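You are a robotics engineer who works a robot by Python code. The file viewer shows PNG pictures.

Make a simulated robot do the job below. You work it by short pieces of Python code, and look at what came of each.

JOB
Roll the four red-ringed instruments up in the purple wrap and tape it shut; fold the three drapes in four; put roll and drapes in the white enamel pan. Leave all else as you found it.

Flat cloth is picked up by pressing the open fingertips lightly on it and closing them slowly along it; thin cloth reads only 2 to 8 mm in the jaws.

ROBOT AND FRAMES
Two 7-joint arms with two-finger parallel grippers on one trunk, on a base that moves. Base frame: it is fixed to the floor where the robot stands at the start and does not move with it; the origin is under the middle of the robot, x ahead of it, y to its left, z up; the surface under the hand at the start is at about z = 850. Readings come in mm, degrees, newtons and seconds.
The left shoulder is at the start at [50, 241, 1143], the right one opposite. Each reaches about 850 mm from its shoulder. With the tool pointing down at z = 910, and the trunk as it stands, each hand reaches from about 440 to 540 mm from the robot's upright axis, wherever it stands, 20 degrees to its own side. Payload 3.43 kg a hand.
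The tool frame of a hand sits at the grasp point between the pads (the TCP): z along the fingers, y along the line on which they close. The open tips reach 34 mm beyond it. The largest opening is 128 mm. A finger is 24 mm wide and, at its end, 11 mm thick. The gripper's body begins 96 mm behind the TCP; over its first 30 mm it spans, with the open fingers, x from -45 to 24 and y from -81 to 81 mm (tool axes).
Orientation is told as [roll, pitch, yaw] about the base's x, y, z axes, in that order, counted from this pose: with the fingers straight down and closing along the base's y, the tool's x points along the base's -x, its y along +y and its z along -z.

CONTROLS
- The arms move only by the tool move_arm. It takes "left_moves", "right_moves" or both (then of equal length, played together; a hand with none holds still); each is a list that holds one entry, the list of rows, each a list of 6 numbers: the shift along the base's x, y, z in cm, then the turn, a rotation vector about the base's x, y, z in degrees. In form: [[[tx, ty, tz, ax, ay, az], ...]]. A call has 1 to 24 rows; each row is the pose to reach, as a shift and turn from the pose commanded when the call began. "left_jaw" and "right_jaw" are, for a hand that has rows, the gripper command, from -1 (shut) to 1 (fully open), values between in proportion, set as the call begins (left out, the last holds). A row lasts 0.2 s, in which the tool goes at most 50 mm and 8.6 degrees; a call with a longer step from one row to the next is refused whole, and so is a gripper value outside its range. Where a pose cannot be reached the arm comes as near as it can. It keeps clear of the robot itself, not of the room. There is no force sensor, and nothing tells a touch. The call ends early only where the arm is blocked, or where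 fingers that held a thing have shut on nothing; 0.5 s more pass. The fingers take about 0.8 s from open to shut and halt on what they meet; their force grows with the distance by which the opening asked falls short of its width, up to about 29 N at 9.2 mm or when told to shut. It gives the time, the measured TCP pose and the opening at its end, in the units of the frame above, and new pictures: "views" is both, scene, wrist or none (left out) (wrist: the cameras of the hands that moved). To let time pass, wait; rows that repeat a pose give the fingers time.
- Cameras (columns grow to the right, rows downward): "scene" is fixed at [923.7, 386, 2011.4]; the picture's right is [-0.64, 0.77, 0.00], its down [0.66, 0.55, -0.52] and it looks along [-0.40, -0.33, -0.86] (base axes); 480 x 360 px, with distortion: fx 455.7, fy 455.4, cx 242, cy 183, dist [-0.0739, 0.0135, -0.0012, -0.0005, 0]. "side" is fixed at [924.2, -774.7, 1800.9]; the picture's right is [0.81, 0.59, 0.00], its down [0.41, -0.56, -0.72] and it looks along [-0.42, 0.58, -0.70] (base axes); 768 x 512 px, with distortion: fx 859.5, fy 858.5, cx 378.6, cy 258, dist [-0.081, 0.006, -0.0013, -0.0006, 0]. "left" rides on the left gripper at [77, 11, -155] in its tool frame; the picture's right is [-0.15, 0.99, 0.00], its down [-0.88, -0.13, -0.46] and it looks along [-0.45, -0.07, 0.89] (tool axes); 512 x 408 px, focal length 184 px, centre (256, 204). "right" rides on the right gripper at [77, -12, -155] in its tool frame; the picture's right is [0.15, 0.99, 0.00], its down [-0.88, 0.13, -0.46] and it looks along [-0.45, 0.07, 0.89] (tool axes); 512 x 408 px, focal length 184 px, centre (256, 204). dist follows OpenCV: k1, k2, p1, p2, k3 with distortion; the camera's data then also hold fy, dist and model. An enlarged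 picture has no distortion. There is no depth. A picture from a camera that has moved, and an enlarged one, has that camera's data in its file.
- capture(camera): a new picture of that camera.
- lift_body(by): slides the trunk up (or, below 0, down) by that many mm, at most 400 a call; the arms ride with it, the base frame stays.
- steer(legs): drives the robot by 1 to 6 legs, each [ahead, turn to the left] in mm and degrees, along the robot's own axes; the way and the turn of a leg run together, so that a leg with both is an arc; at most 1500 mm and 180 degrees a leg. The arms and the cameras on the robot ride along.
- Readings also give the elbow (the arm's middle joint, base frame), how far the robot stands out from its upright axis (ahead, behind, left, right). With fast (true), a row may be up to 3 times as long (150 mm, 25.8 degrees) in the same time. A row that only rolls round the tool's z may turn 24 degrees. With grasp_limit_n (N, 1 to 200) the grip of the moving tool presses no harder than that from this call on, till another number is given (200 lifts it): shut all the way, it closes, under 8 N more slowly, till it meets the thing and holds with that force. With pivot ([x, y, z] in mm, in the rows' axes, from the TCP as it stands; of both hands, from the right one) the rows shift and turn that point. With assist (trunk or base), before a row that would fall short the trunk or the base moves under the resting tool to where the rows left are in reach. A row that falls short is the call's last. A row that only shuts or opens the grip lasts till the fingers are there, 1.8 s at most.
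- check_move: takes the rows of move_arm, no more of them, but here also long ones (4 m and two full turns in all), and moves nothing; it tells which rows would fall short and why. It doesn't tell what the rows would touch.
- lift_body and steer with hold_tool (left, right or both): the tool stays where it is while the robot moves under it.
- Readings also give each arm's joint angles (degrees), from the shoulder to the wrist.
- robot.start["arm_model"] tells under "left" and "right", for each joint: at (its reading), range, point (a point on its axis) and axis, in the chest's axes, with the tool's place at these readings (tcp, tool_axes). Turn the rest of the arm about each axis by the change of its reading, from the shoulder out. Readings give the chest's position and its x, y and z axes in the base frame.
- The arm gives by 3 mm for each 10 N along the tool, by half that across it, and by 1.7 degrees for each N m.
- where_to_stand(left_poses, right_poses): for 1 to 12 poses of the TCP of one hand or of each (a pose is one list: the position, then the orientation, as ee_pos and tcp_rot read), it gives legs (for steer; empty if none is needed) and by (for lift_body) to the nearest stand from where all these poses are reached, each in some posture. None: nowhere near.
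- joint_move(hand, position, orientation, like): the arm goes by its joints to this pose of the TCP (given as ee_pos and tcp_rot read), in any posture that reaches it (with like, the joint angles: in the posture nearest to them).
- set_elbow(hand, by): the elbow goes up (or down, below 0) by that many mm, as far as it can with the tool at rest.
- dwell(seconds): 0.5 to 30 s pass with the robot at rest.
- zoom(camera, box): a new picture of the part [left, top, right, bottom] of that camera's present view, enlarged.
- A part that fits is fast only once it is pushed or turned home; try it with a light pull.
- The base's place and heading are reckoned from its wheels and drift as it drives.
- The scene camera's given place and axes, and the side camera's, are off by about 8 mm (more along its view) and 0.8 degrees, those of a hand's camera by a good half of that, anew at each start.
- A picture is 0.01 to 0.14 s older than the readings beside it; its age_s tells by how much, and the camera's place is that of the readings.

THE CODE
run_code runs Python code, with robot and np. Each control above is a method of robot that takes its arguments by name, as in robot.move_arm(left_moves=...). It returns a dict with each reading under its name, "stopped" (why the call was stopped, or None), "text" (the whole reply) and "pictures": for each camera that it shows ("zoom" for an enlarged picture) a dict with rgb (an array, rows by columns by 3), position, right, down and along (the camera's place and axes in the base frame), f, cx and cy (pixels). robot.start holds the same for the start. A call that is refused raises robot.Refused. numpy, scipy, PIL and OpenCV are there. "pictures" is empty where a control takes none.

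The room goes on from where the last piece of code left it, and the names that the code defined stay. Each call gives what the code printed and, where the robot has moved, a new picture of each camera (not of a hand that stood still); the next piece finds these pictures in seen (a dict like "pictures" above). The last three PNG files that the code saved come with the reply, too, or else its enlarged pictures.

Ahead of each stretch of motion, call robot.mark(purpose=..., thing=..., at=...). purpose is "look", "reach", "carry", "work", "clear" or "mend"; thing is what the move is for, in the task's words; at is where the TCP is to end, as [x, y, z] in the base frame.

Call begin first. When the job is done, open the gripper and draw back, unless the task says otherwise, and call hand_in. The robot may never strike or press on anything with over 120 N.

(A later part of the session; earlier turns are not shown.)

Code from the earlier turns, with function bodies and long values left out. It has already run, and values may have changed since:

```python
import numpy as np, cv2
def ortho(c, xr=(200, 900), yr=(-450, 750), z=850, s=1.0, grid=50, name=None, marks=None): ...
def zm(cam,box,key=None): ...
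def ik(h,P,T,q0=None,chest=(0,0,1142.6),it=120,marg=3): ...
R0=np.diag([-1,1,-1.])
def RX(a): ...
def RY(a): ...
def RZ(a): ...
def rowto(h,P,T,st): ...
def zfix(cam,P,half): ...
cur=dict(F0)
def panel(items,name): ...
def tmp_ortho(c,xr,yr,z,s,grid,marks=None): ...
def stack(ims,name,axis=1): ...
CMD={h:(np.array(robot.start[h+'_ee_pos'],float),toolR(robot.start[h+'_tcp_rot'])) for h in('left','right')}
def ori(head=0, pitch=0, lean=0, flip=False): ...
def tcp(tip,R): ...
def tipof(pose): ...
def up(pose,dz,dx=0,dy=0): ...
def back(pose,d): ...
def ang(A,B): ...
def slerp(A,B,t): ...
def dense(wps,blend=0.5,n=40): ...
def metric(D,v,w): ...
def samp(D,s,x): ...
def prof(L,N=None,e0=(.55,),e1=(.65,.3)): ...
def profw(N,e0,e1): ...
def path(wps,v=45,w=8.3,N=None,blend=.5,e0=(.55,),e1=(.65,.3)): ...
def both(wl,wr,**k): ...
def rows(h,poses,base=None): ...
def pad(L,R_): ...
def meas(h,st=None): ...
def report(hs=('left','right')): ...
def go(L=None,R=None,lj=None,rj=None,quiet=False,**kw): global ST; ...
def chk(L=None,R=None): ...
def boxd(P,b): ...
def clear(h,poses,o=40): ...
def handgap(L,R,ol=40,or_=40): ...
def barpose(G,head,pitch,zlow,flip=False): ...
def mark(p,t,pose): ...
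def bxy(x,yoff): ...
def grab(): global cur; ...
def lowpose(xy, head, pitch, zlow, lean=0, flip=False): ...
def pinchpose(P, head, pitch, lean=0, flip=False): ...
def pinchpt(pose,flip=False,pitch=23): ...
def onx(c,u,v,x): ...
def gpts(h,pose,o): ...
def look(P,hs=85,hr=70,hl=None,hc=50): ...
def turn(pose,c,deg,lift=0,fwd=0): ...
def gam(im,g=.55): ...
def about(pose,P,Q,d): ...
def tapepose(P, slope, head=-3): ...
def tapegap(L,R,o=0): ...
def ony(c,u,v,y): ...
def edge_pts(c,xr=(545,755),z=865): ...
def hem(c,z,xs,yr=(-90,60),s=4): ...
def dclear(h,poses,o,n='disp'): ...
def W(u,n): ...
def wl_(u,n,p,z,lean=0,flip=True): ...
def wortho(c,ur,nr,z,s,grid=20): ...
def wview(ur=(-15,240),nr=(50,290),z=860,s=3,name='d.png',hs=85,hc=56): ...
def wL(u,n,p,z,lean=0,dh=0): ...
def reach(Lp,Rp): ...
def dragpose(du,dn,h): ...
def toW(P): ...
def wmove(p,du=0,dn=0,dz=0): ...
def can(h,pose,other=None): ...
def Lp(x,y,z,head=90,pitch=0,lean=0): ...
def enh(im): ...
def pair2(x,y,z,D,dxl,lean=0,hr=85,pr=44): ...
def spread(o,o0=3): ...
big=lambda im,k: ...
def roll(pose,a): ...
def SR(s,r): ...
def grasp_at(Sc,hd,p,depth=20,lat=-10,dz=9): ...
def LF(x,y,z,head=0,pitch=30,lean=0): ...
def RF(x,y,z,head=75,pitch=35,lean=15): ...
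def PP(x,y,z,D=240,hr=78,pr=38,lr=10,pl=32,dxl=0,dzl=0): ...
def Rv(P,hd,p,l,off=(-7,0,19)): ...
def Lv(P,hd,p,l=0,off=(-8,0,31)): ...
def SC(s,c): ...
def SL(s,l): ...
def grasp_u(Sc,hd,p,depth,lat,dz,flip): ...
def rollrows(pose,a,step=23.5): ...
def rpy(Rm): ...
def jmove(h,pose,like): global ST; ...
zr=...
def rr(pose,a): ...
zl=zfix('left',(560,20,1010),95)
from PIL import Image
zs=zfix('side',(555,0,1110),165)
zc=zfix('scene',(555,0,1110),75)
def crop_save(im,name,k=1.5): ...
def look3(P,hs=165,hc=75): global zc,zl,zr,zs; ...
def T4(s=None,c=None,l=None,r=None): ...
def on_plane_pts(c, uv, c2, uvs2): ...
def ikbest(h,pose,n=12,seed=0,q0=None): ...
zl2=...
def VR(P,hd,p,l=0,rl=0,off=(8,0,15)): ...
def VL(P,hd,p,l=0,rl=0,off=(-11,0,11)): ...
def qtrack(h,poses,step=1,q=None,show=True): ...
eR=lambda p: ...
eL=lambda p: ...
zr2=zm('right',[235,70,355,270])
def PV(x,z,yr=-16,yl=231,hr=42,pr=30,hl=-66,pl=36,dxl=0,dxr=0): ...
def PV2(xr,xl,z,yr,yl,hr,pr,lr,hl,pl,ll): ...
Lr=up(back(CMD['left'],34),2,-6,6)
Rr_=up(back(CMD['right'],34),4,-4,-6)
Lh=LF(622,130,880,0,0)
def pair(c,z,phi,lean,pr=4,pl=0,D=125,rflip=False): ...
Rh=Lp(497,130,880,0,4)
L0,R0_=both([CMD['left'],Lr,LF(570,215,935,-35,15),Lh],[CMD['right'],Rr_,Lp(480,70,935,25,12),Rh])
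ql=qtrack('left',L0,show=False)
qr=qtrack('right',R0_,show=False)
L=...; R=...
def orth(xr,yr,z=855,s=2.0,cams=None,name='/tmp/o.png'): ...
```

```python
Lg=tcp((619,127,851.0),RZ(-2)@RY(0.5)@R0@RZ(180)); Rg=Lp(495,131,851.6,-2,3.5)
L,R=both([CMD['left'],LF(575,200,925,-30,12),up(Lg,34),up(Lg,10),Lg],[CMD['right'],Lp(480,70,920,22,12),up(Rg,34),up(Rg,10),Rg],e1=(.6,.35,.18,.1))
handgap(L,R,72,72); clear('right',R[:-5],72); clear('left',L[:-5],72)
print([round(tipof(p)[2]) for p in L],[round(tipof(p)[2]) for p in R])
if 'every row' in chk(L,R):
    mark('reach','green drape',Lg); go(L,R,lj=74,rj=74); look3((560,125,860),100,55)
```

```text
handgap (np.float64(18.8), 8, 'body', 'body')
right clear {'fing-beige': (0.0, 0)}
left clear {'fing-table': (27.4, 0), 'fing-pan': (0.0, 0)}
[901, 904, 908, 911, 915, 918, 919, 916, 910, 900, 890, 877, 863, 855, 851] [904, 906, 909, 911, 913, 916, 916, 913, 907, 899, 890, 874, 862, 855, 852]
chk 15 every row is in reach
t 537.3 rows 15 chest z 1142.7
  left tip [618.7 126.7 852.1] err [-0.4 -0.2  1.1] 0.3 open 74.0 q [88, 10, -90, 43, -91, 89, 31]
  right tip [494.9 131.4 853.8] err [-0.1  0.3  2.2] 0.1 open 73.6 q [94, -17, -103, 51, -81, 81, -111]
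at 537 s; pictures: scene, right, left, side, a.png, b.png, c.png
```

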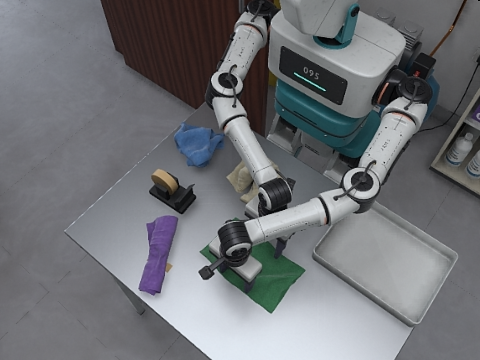

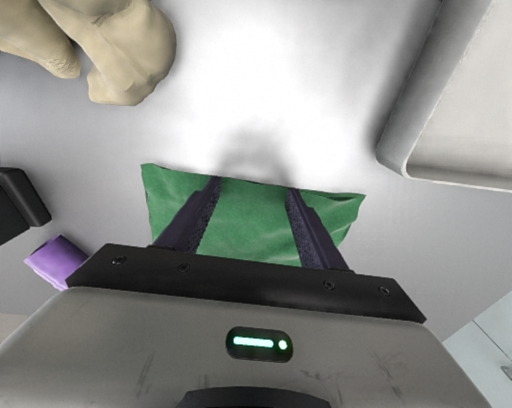

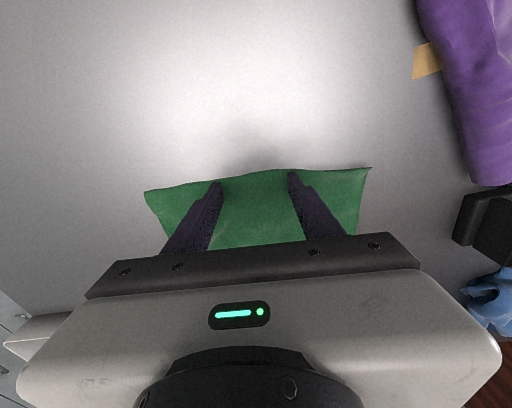

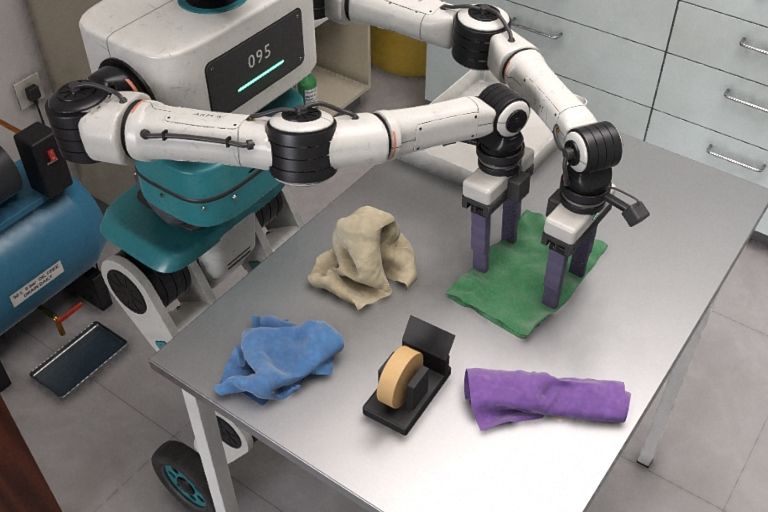

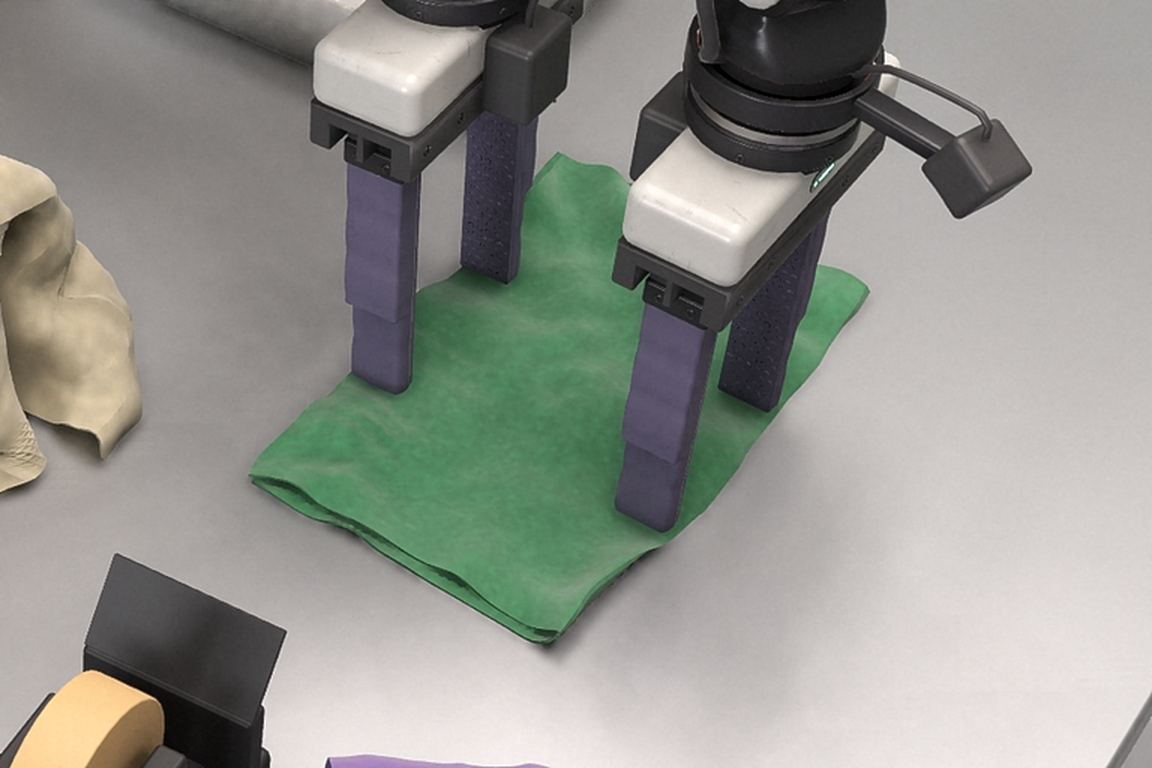

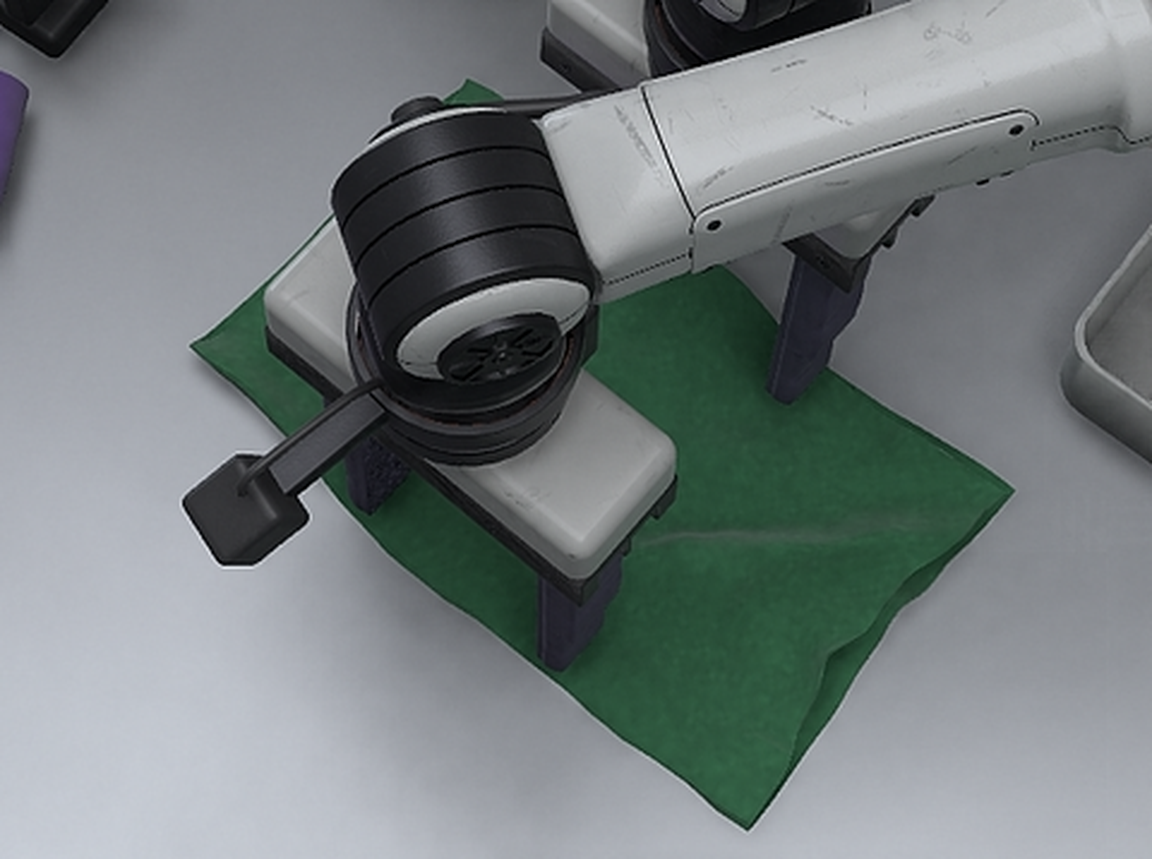

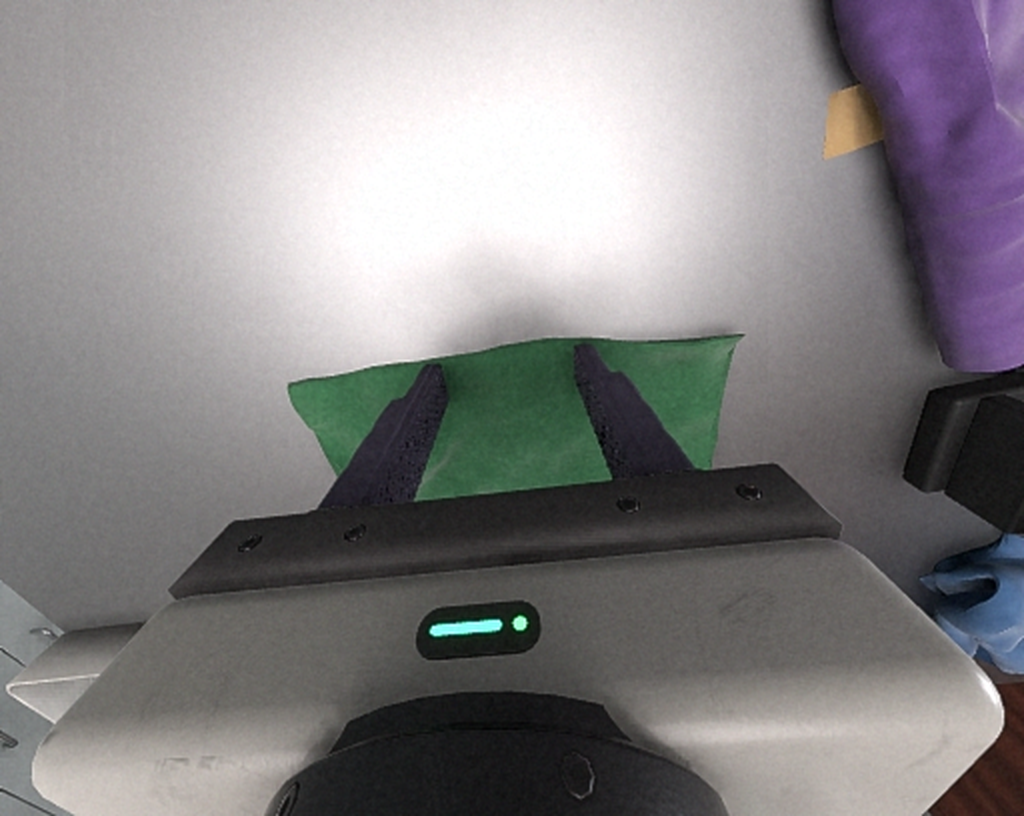

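```python
mark('work','green drape',Lg); go(lj=0,rj=0,grasp_limit_n=7.5)
def lookW(P,hs=100,hc=55,box=(176,130,336,250)):
    global zs,zc,zl,zr,zl2,zr2
    grab(); zs=zfix('side',P,hs); zc=zfix('scene',P,hc); zl=cur['left']; zr=cur['right']
    zl2=zm('left',list(box)); zr2=zm('right',list(box))
    crop_save(zs['rgb'],'/tmp/a.png',1.5); crop_save(zc['rgb'],'/tmp/b.png',2.4); stack([gam(zl2['rgb'],.7),gam(zr2['rgb'],.7)],'/tmp/c.png')
lookW((560,125,860))
```

```text
t 542.5 rows 1 chest z 1142.6
  left tip [618.3 126.9 852.2] err [-0.8  0.   1.2] 0.2 open 4.4 q [88, 10, -90, 43, -91, 89, 31]
  right tip [495.5 131.4 854.5] err [0.3 0.3 2.9] 0.3 open 5.9 q [94, -17, -103, 51, -81, 80, -111]
at 543 s; pictures: scene, right, left, side, a.png, b.png, c.png
```

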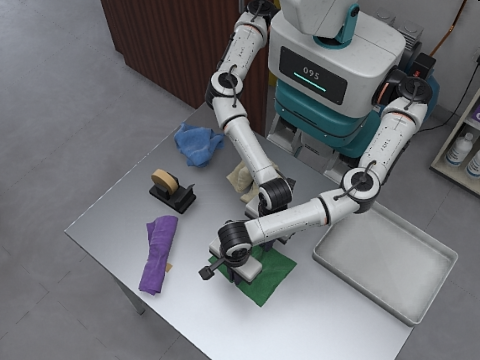

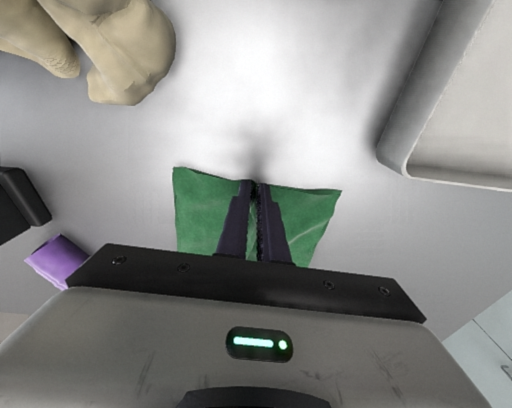

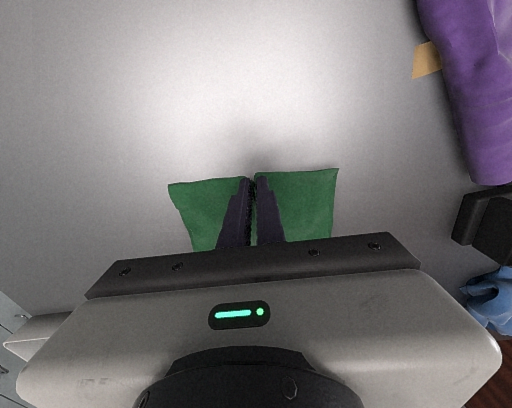

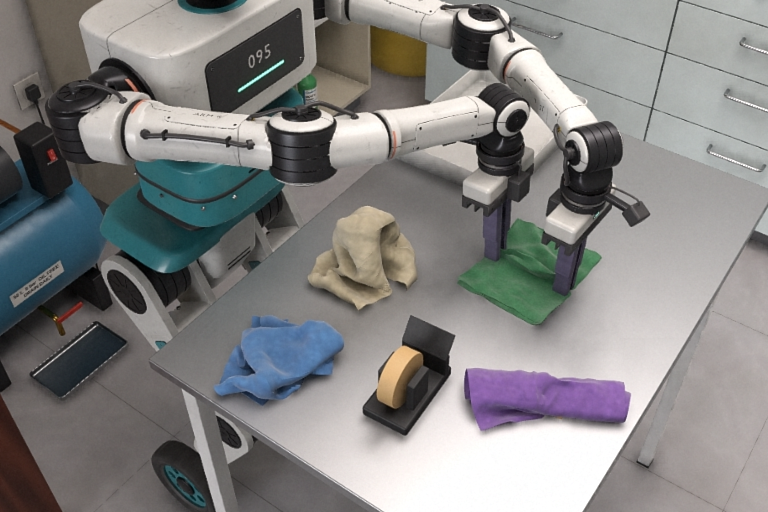

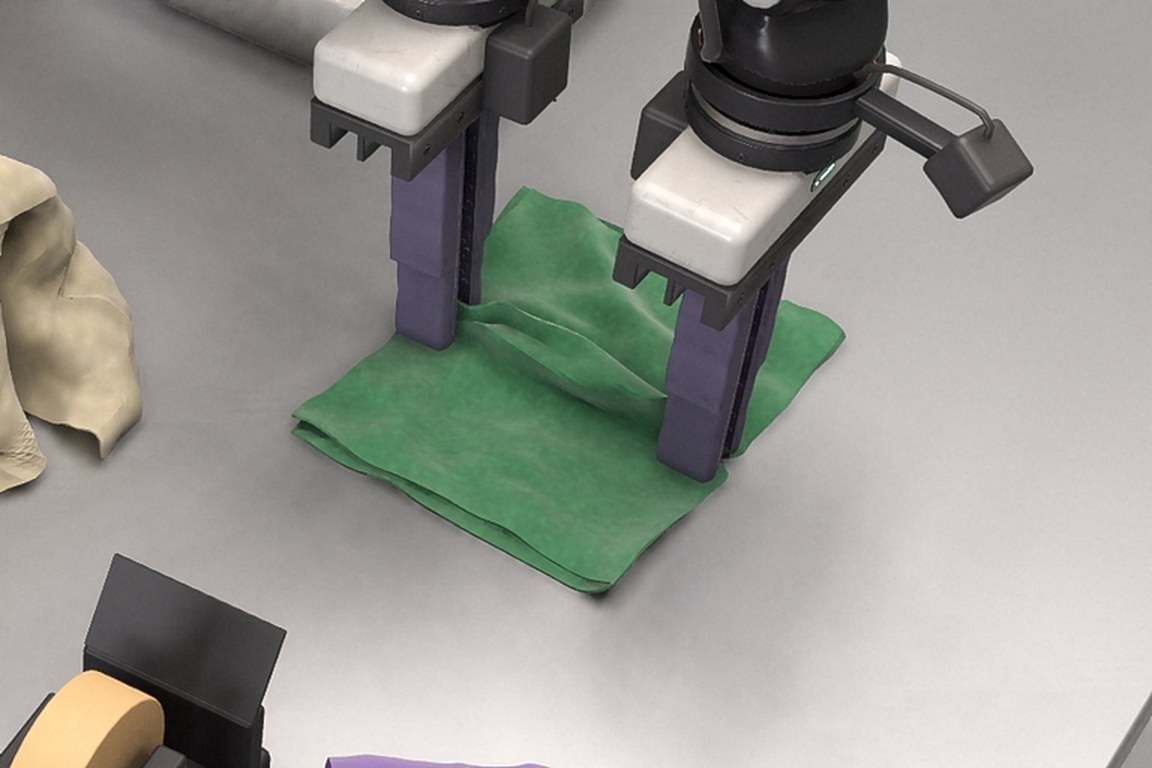

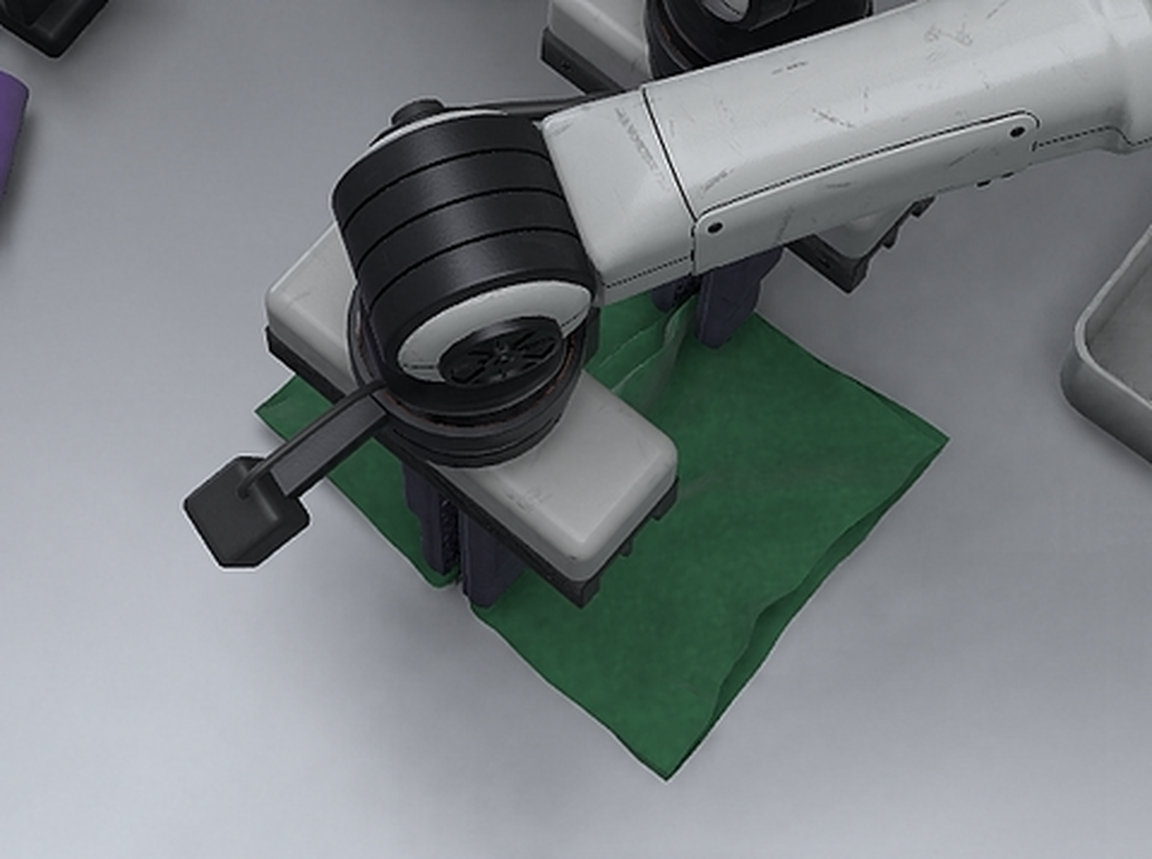

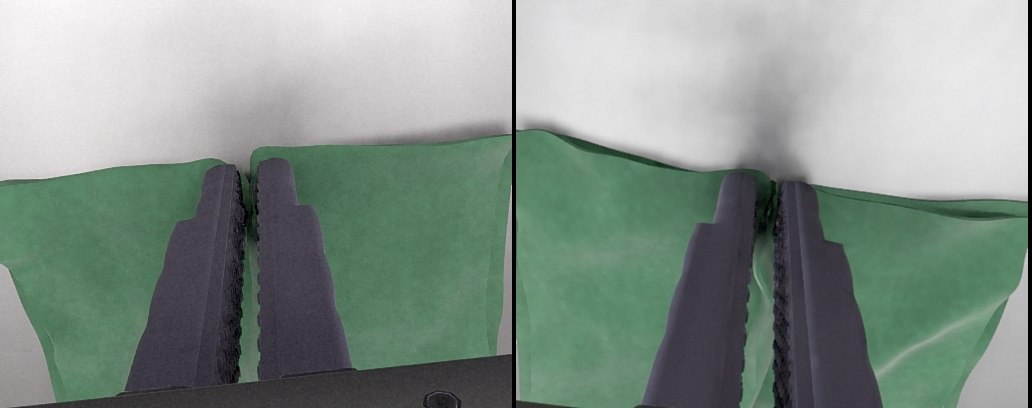

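```python
phi=58; c1=np.array([512,178.]); dd=np.array([np.cos(np.radians(phi+90)),np.sin(np.radians(phi+90))])
D=126
seq=[pair((558,129),885,-2,0,5,1,D),pair((568,127),935,12,2,8,2,D),pair(c1-dd*112,966,phi,18,13,4,D)]
L,R=both([CMD['left']]+[s[0] for s in seq],[CMD['right']]+[s[1] for s in seq],v=18,w=6)
handgap(L,R,6,6); qtrack('right',R,4)
if 'every row' in chk(L,R):
    mark('work','green drape',seq[-1][0]); go(L,R,lj=0,rj=0,grasp_limit_n=15); lookW((600,120,915))
```

```text
handgap (np.float64(40.0), 0, 'wrist', 'wrist')
   [95, -17, -102, 52, -81, 81, -111] 0.0 0.0 [341.0, -134.0, 1166.0]
   [103, -13, -99, 58, -81, 84, -121] 0.0 0.0 [342.0, -155.0, 1205.0]
   [105, -8, -100, 63, -85, 83, -142] 0.0 0.0 [344.0, -178.0, 1220.0]
   [107, -3, -100, 69, -90, 78, -163] 0.0 0.0 [347.0, -208.0, 1229.0]
   [107, -1, -100, 70, -91, 77, -168] 0.0 0.0 [347.0, -216.0, 1230.0]
chk 15 every row is in reach
t 546.0 rows 15 chest z 1142.6
  left tip [640.8 171.6 966.5] err [ 0.5 -0.3  0.4] 0.3 open 4.8 q [94, 31, -82, 65, -88, 83, 92]
  right tip [573.8  65.7 966.2] err [0.3 0.3 0.2] 0.3 open 4.8 q [107, -1, -100, 70, -91, 77, -168]
at 546 s; pictures: scene, right, left, side, a.png, b.png, c.png
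```

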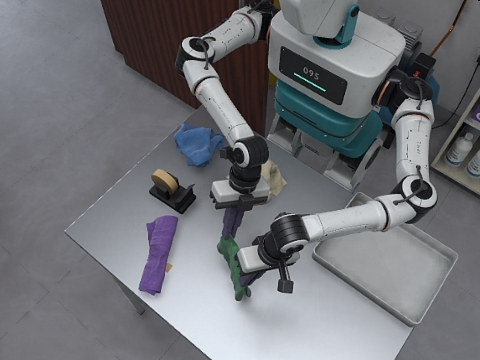

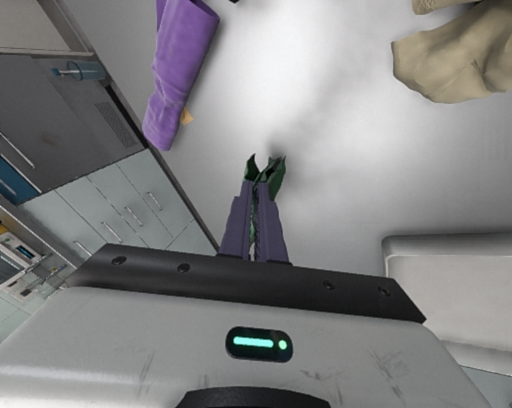

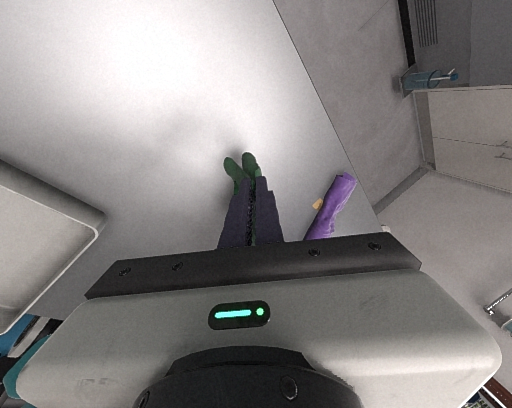

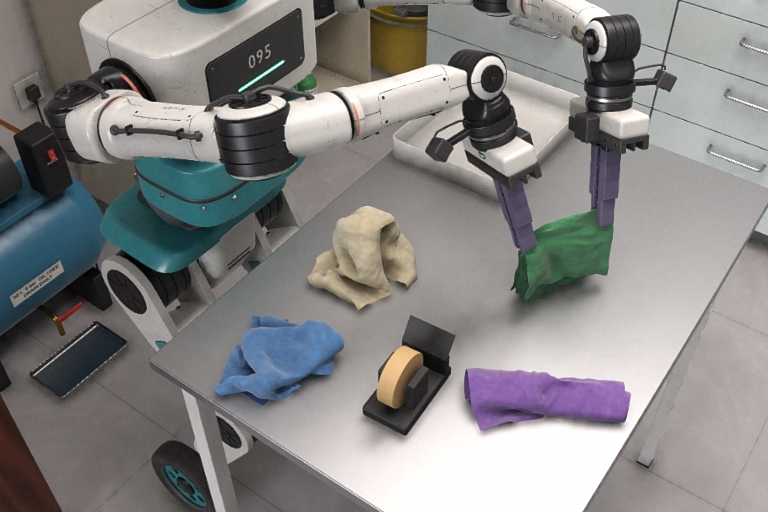

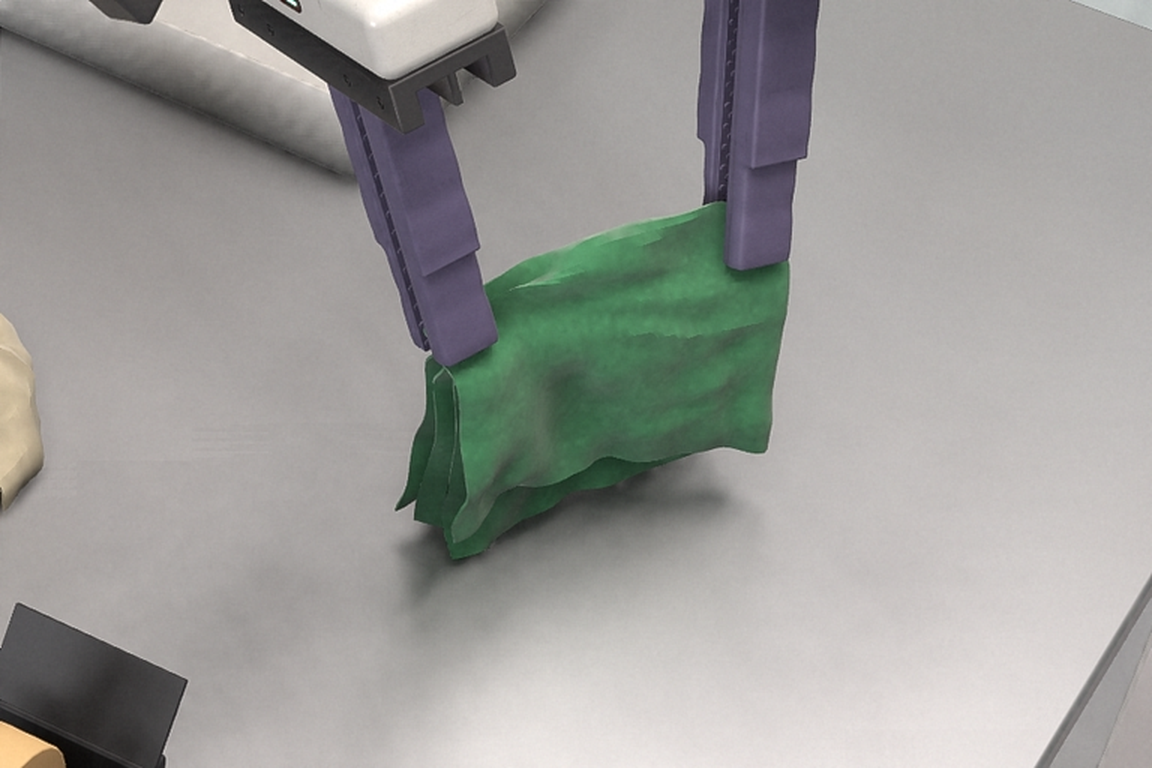

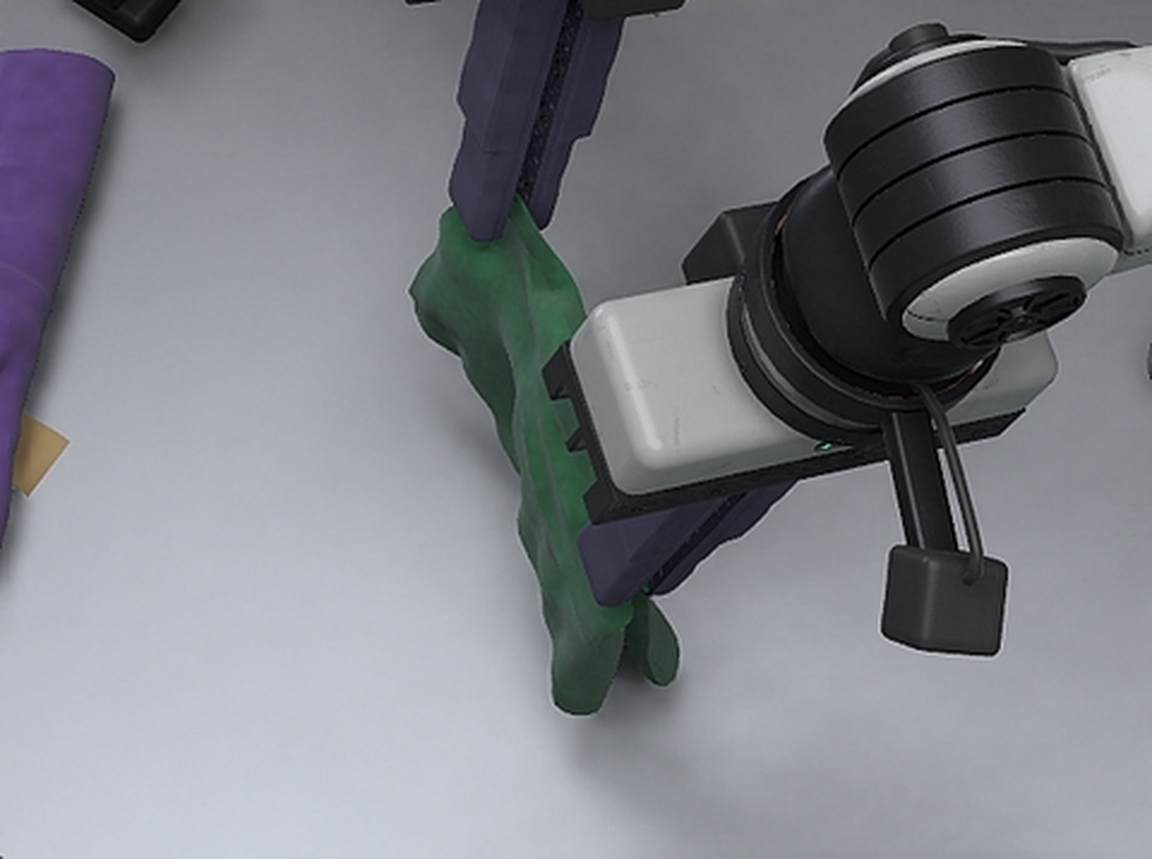

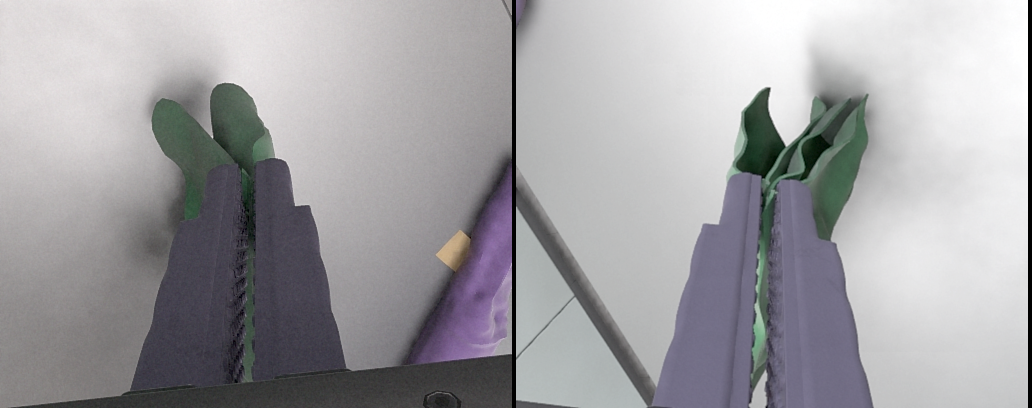

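```python
c0=c1-dd*112
seq=[pair(c0+dd*s,z,phi,ln,13,4,D) for s,z,ln in [(32,953,28),(66,928,35),(102,893,39),(128,866,40)]]
L,R=both([CMD['left']]+[s[0] for s in seq],[CMD['right']]+[s[1] for s in seq],v=14,w=6)
handgap(L,R,6,6); clear('left',L,18); clear('right',R,18); t=chk(L,R); print(tipof(L[-1]),tipof(R[-1]))
```

```text
handgap (np.float64(73.7), 0, 'body', 'body')
left clear {'fing-table': (2.2, 14), 'fing-pan': (27.2, 14), 'body-pan': (11.9, 14)}
right clear {'fing-table': (0.8, 14)}
chk 15 right hand would fall short: row 14, 15 (row 14: the arm would meet the robot's body; short by 7.0 mm and 0.0 degrees; no clear posture reaches the last pose from here; it does with the tool turned by [6.0, 14.0, 3.0] degrees about the base axes; with assist the robot looks for a place from which the rows are in reach)
[531.81614411 239.90573829 866.        ] [465.04631681 133.05167817 866.        ]
at 546 s; pictures: scene, side
```

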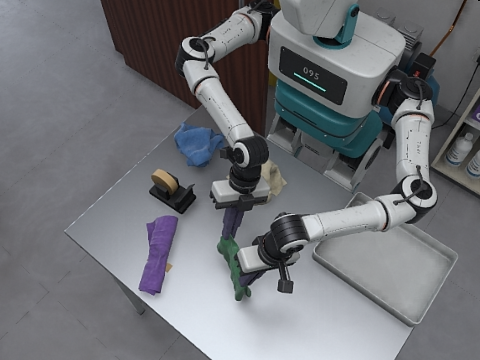

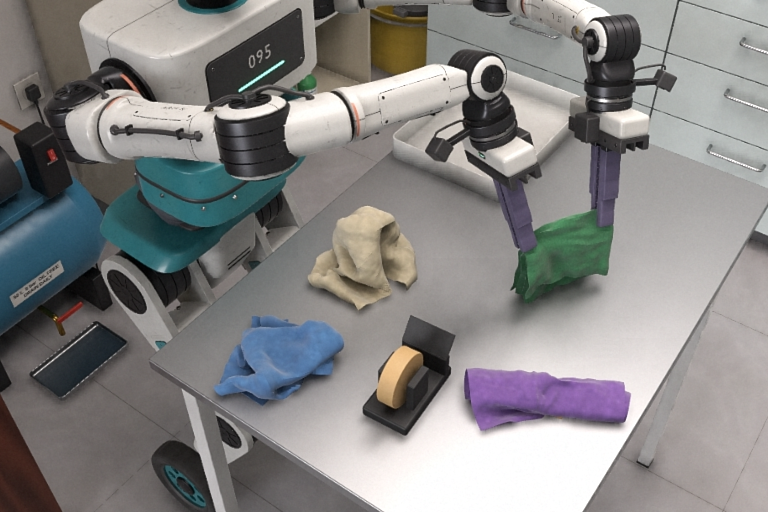

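```python
def dvec(a): return np.array([np.cos(np.radians(a)),np.sin(np.radians(a))])
seq=[pair(c0+dvec(148)*32,953,58,27,13,4,D),pair(c0+dvec(152)*66,928,61,33,15,4,D),pair(c0+dvec(156)*102,893,66,37,17,4,D),pair(c0+dvec(158)*126,868,68,38,18,4,D)]
L,R=both([CMD['left']]+[s[0] for s in seq],[CMD['right']]+[s[1] for s in seq],v=14,w=6)
Lw=up(back(L[-1],40),-4,-8,3); Rw=up(back(R[-1],40),-4,-8,3)
handgap(L,R,6,6); clear('left',L+[Lw],20); clear('right',R+[Rw],20); t=chk(L+[Lw],R+[Rw]); print(tipof(L[-1]),tipof(R[-1])); qtrack('right',R,3);
```

```text
handgap (np.float64(73.7), 0, 'body', 'body')
left clear {'fing-table': (4.1, 14), 'fing-pan': (4.8, 15), 'body-pan': (18.8, 14)}
right clear {'fing-table': (1.8, 14), 'fing-beige': (23.5, 14), 'body-beige': (23.5, 14)}
chk 16 every row is in reach
[513.75643648 224.26205601 868.        ] [466.55600571 107.43689034 868.        ]
   [107, -1, -101, 72, -92, 77, -166] 0.1 0.1 [347.0, -214.0, 1230.0]
   [109, -5, -105, 80, -99, 77, -154] 0.0 0.0 [342.0, -195.0, 1238.0]
   [109, -7, -108, 89, -106, 76, -146] 0.0 0.0 [340.0, -186.0, 1238.0]
   [109, -8, -111, 96, -113, 74, -139] 0.0 0.0 [341.0, -179.0, 1233.0]
   [107, -10, -114, 101, -119, 74, -132] 0.0 0.0 [342.0, -170.0, 1223.0]
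   [106, -10, -115, 102, -121, 74, -131] 0.0 0.0 [342.0, -167.0, 1218.0]
at 546 s; pictures: scene, side
```

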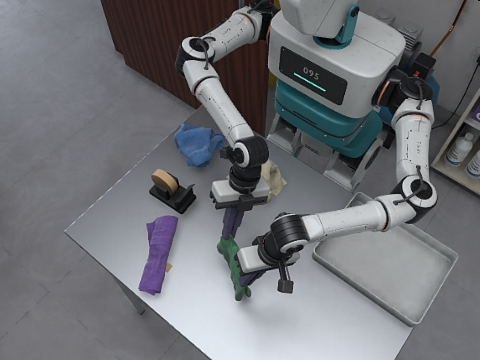

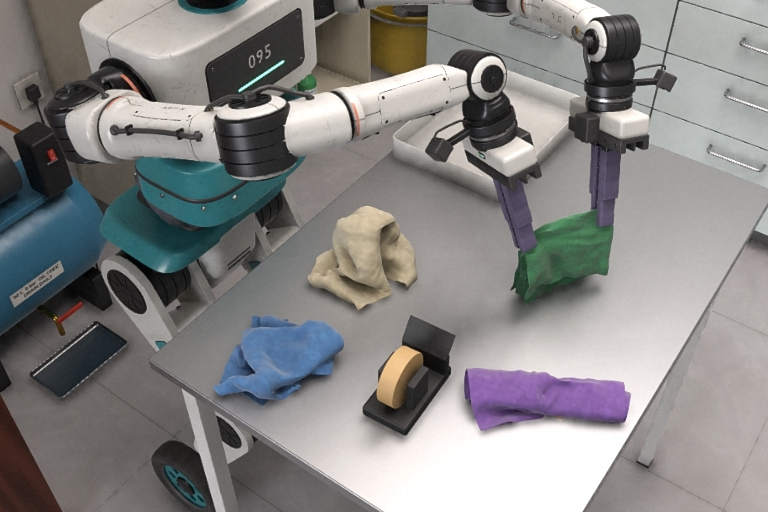

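```python
mark('work','green drape',L[-1]); go(L,R); lookW((530,150,870))
```

```text
t 549.8 rows 15 chest z 1143.3
  left tip [513.5 223.9 867.8] err [-0.1 -0.3 -0.1] 0.3 open 4.8 q [73, 70, -83, 122, -118, 51, 126]
  right tip [466.8 107.5 867.9] err [ 0.2  0.1 -0.1] 0.2 open 4.8 q [107, -11, -116, 102, -121, 73, -130]
at 550 s; pictures: scene, right, left, side, a.png, b.png, c.png
```

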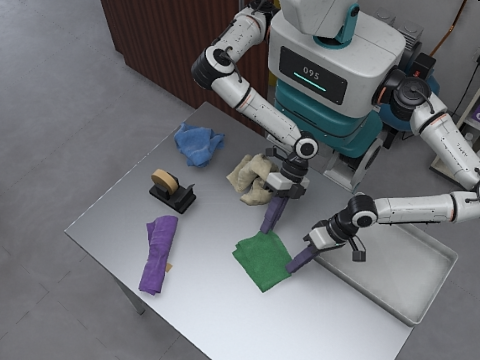

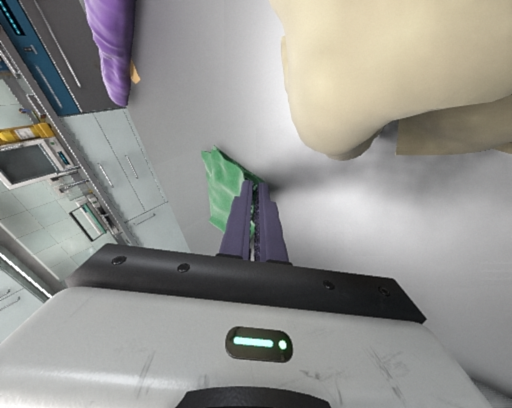

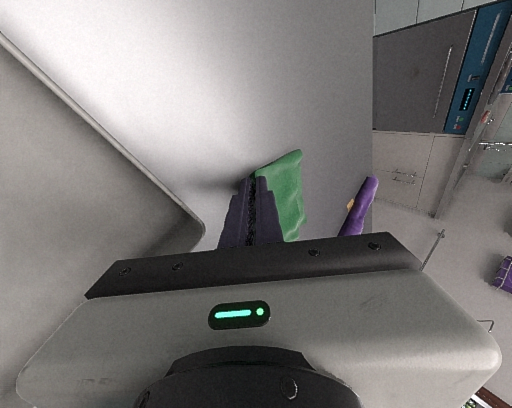

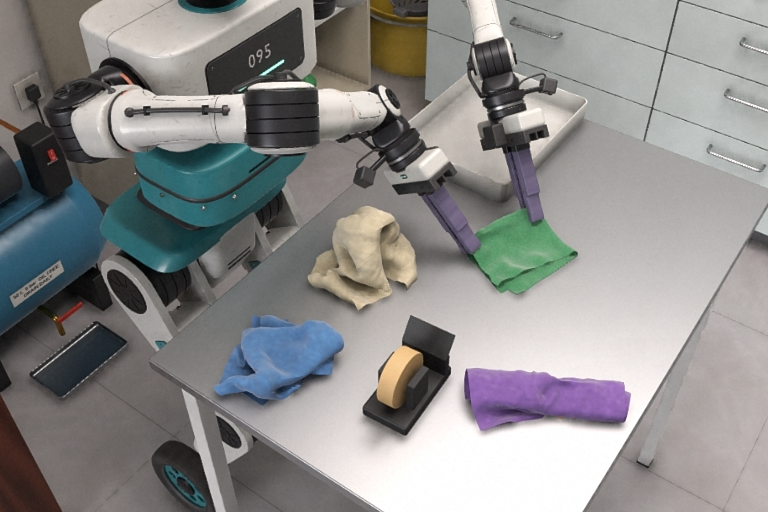

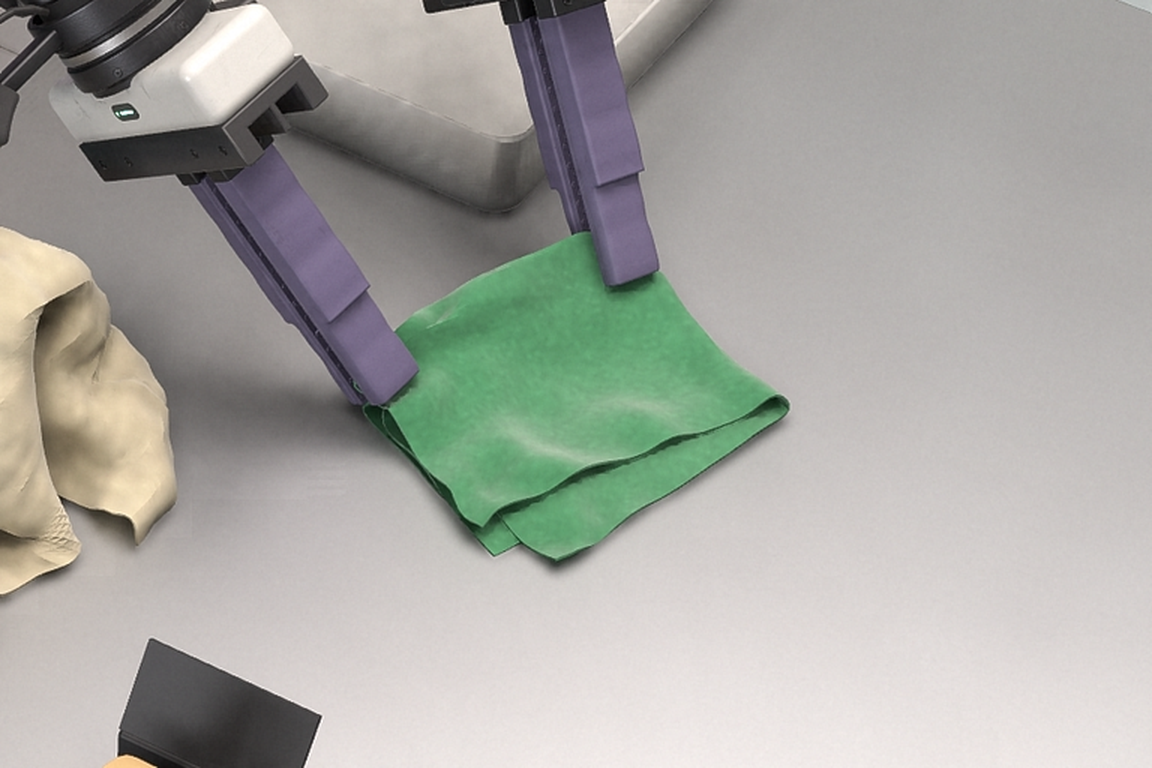

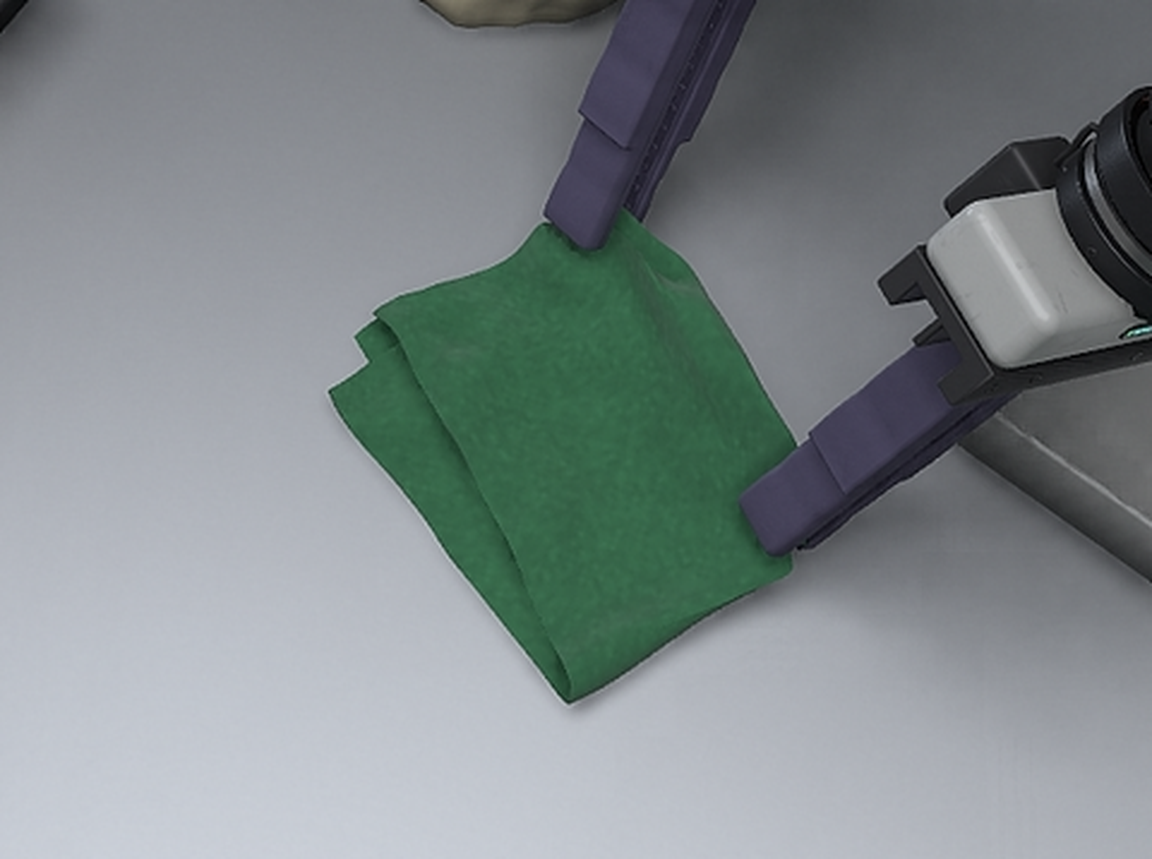

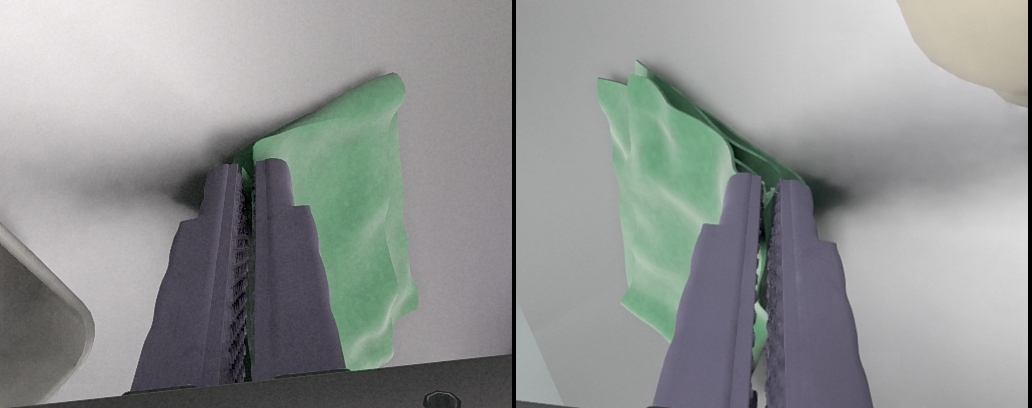

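```python
Lw=up(back(CMD['left'],40),2,-5,0); Rw=up(back(CMD['right'],40),0,-7,2)
L=[CMD['left']]+path([CMD['left'],Lw],N=3); R=[CMD['right']]+path([CMD['right'],Rw],N=3)
clear('left',L,20); clear('right',R,20)
mark('clear','green drape',Lw); go(L,R,lj=20,rj=20); lookW((530,150,860)); orth((420,660),(40,280),z=860,s=2.6)
```

```text
left clear {'fing-table': (4.1, 0), 'fing-pan': (9.0, 2), 'body-pan': (18.8, 0)}
right clear {'fing-table': (1.8, 0), 'fing-beige': (23.5, 0), 'body-beige': (23.5, 0)}
t 551.5 rows 4 chest z 1143.3
  left tip [486.8 235.9 902. ] err [-0.3 -0.2  0.5] 0.2 open 19.6 q [75, 77, -80, 129, -113, 54, 124]
  right tip [433.4 106.6 897.9] err [ 0.2 -0.1 -0.1] 0.2 open 20.0 q [111, -11, -111, 108, -117, 78, -128]
at 552 s; pictures: scene, right, left, side, b.png, c.png, o.png
```

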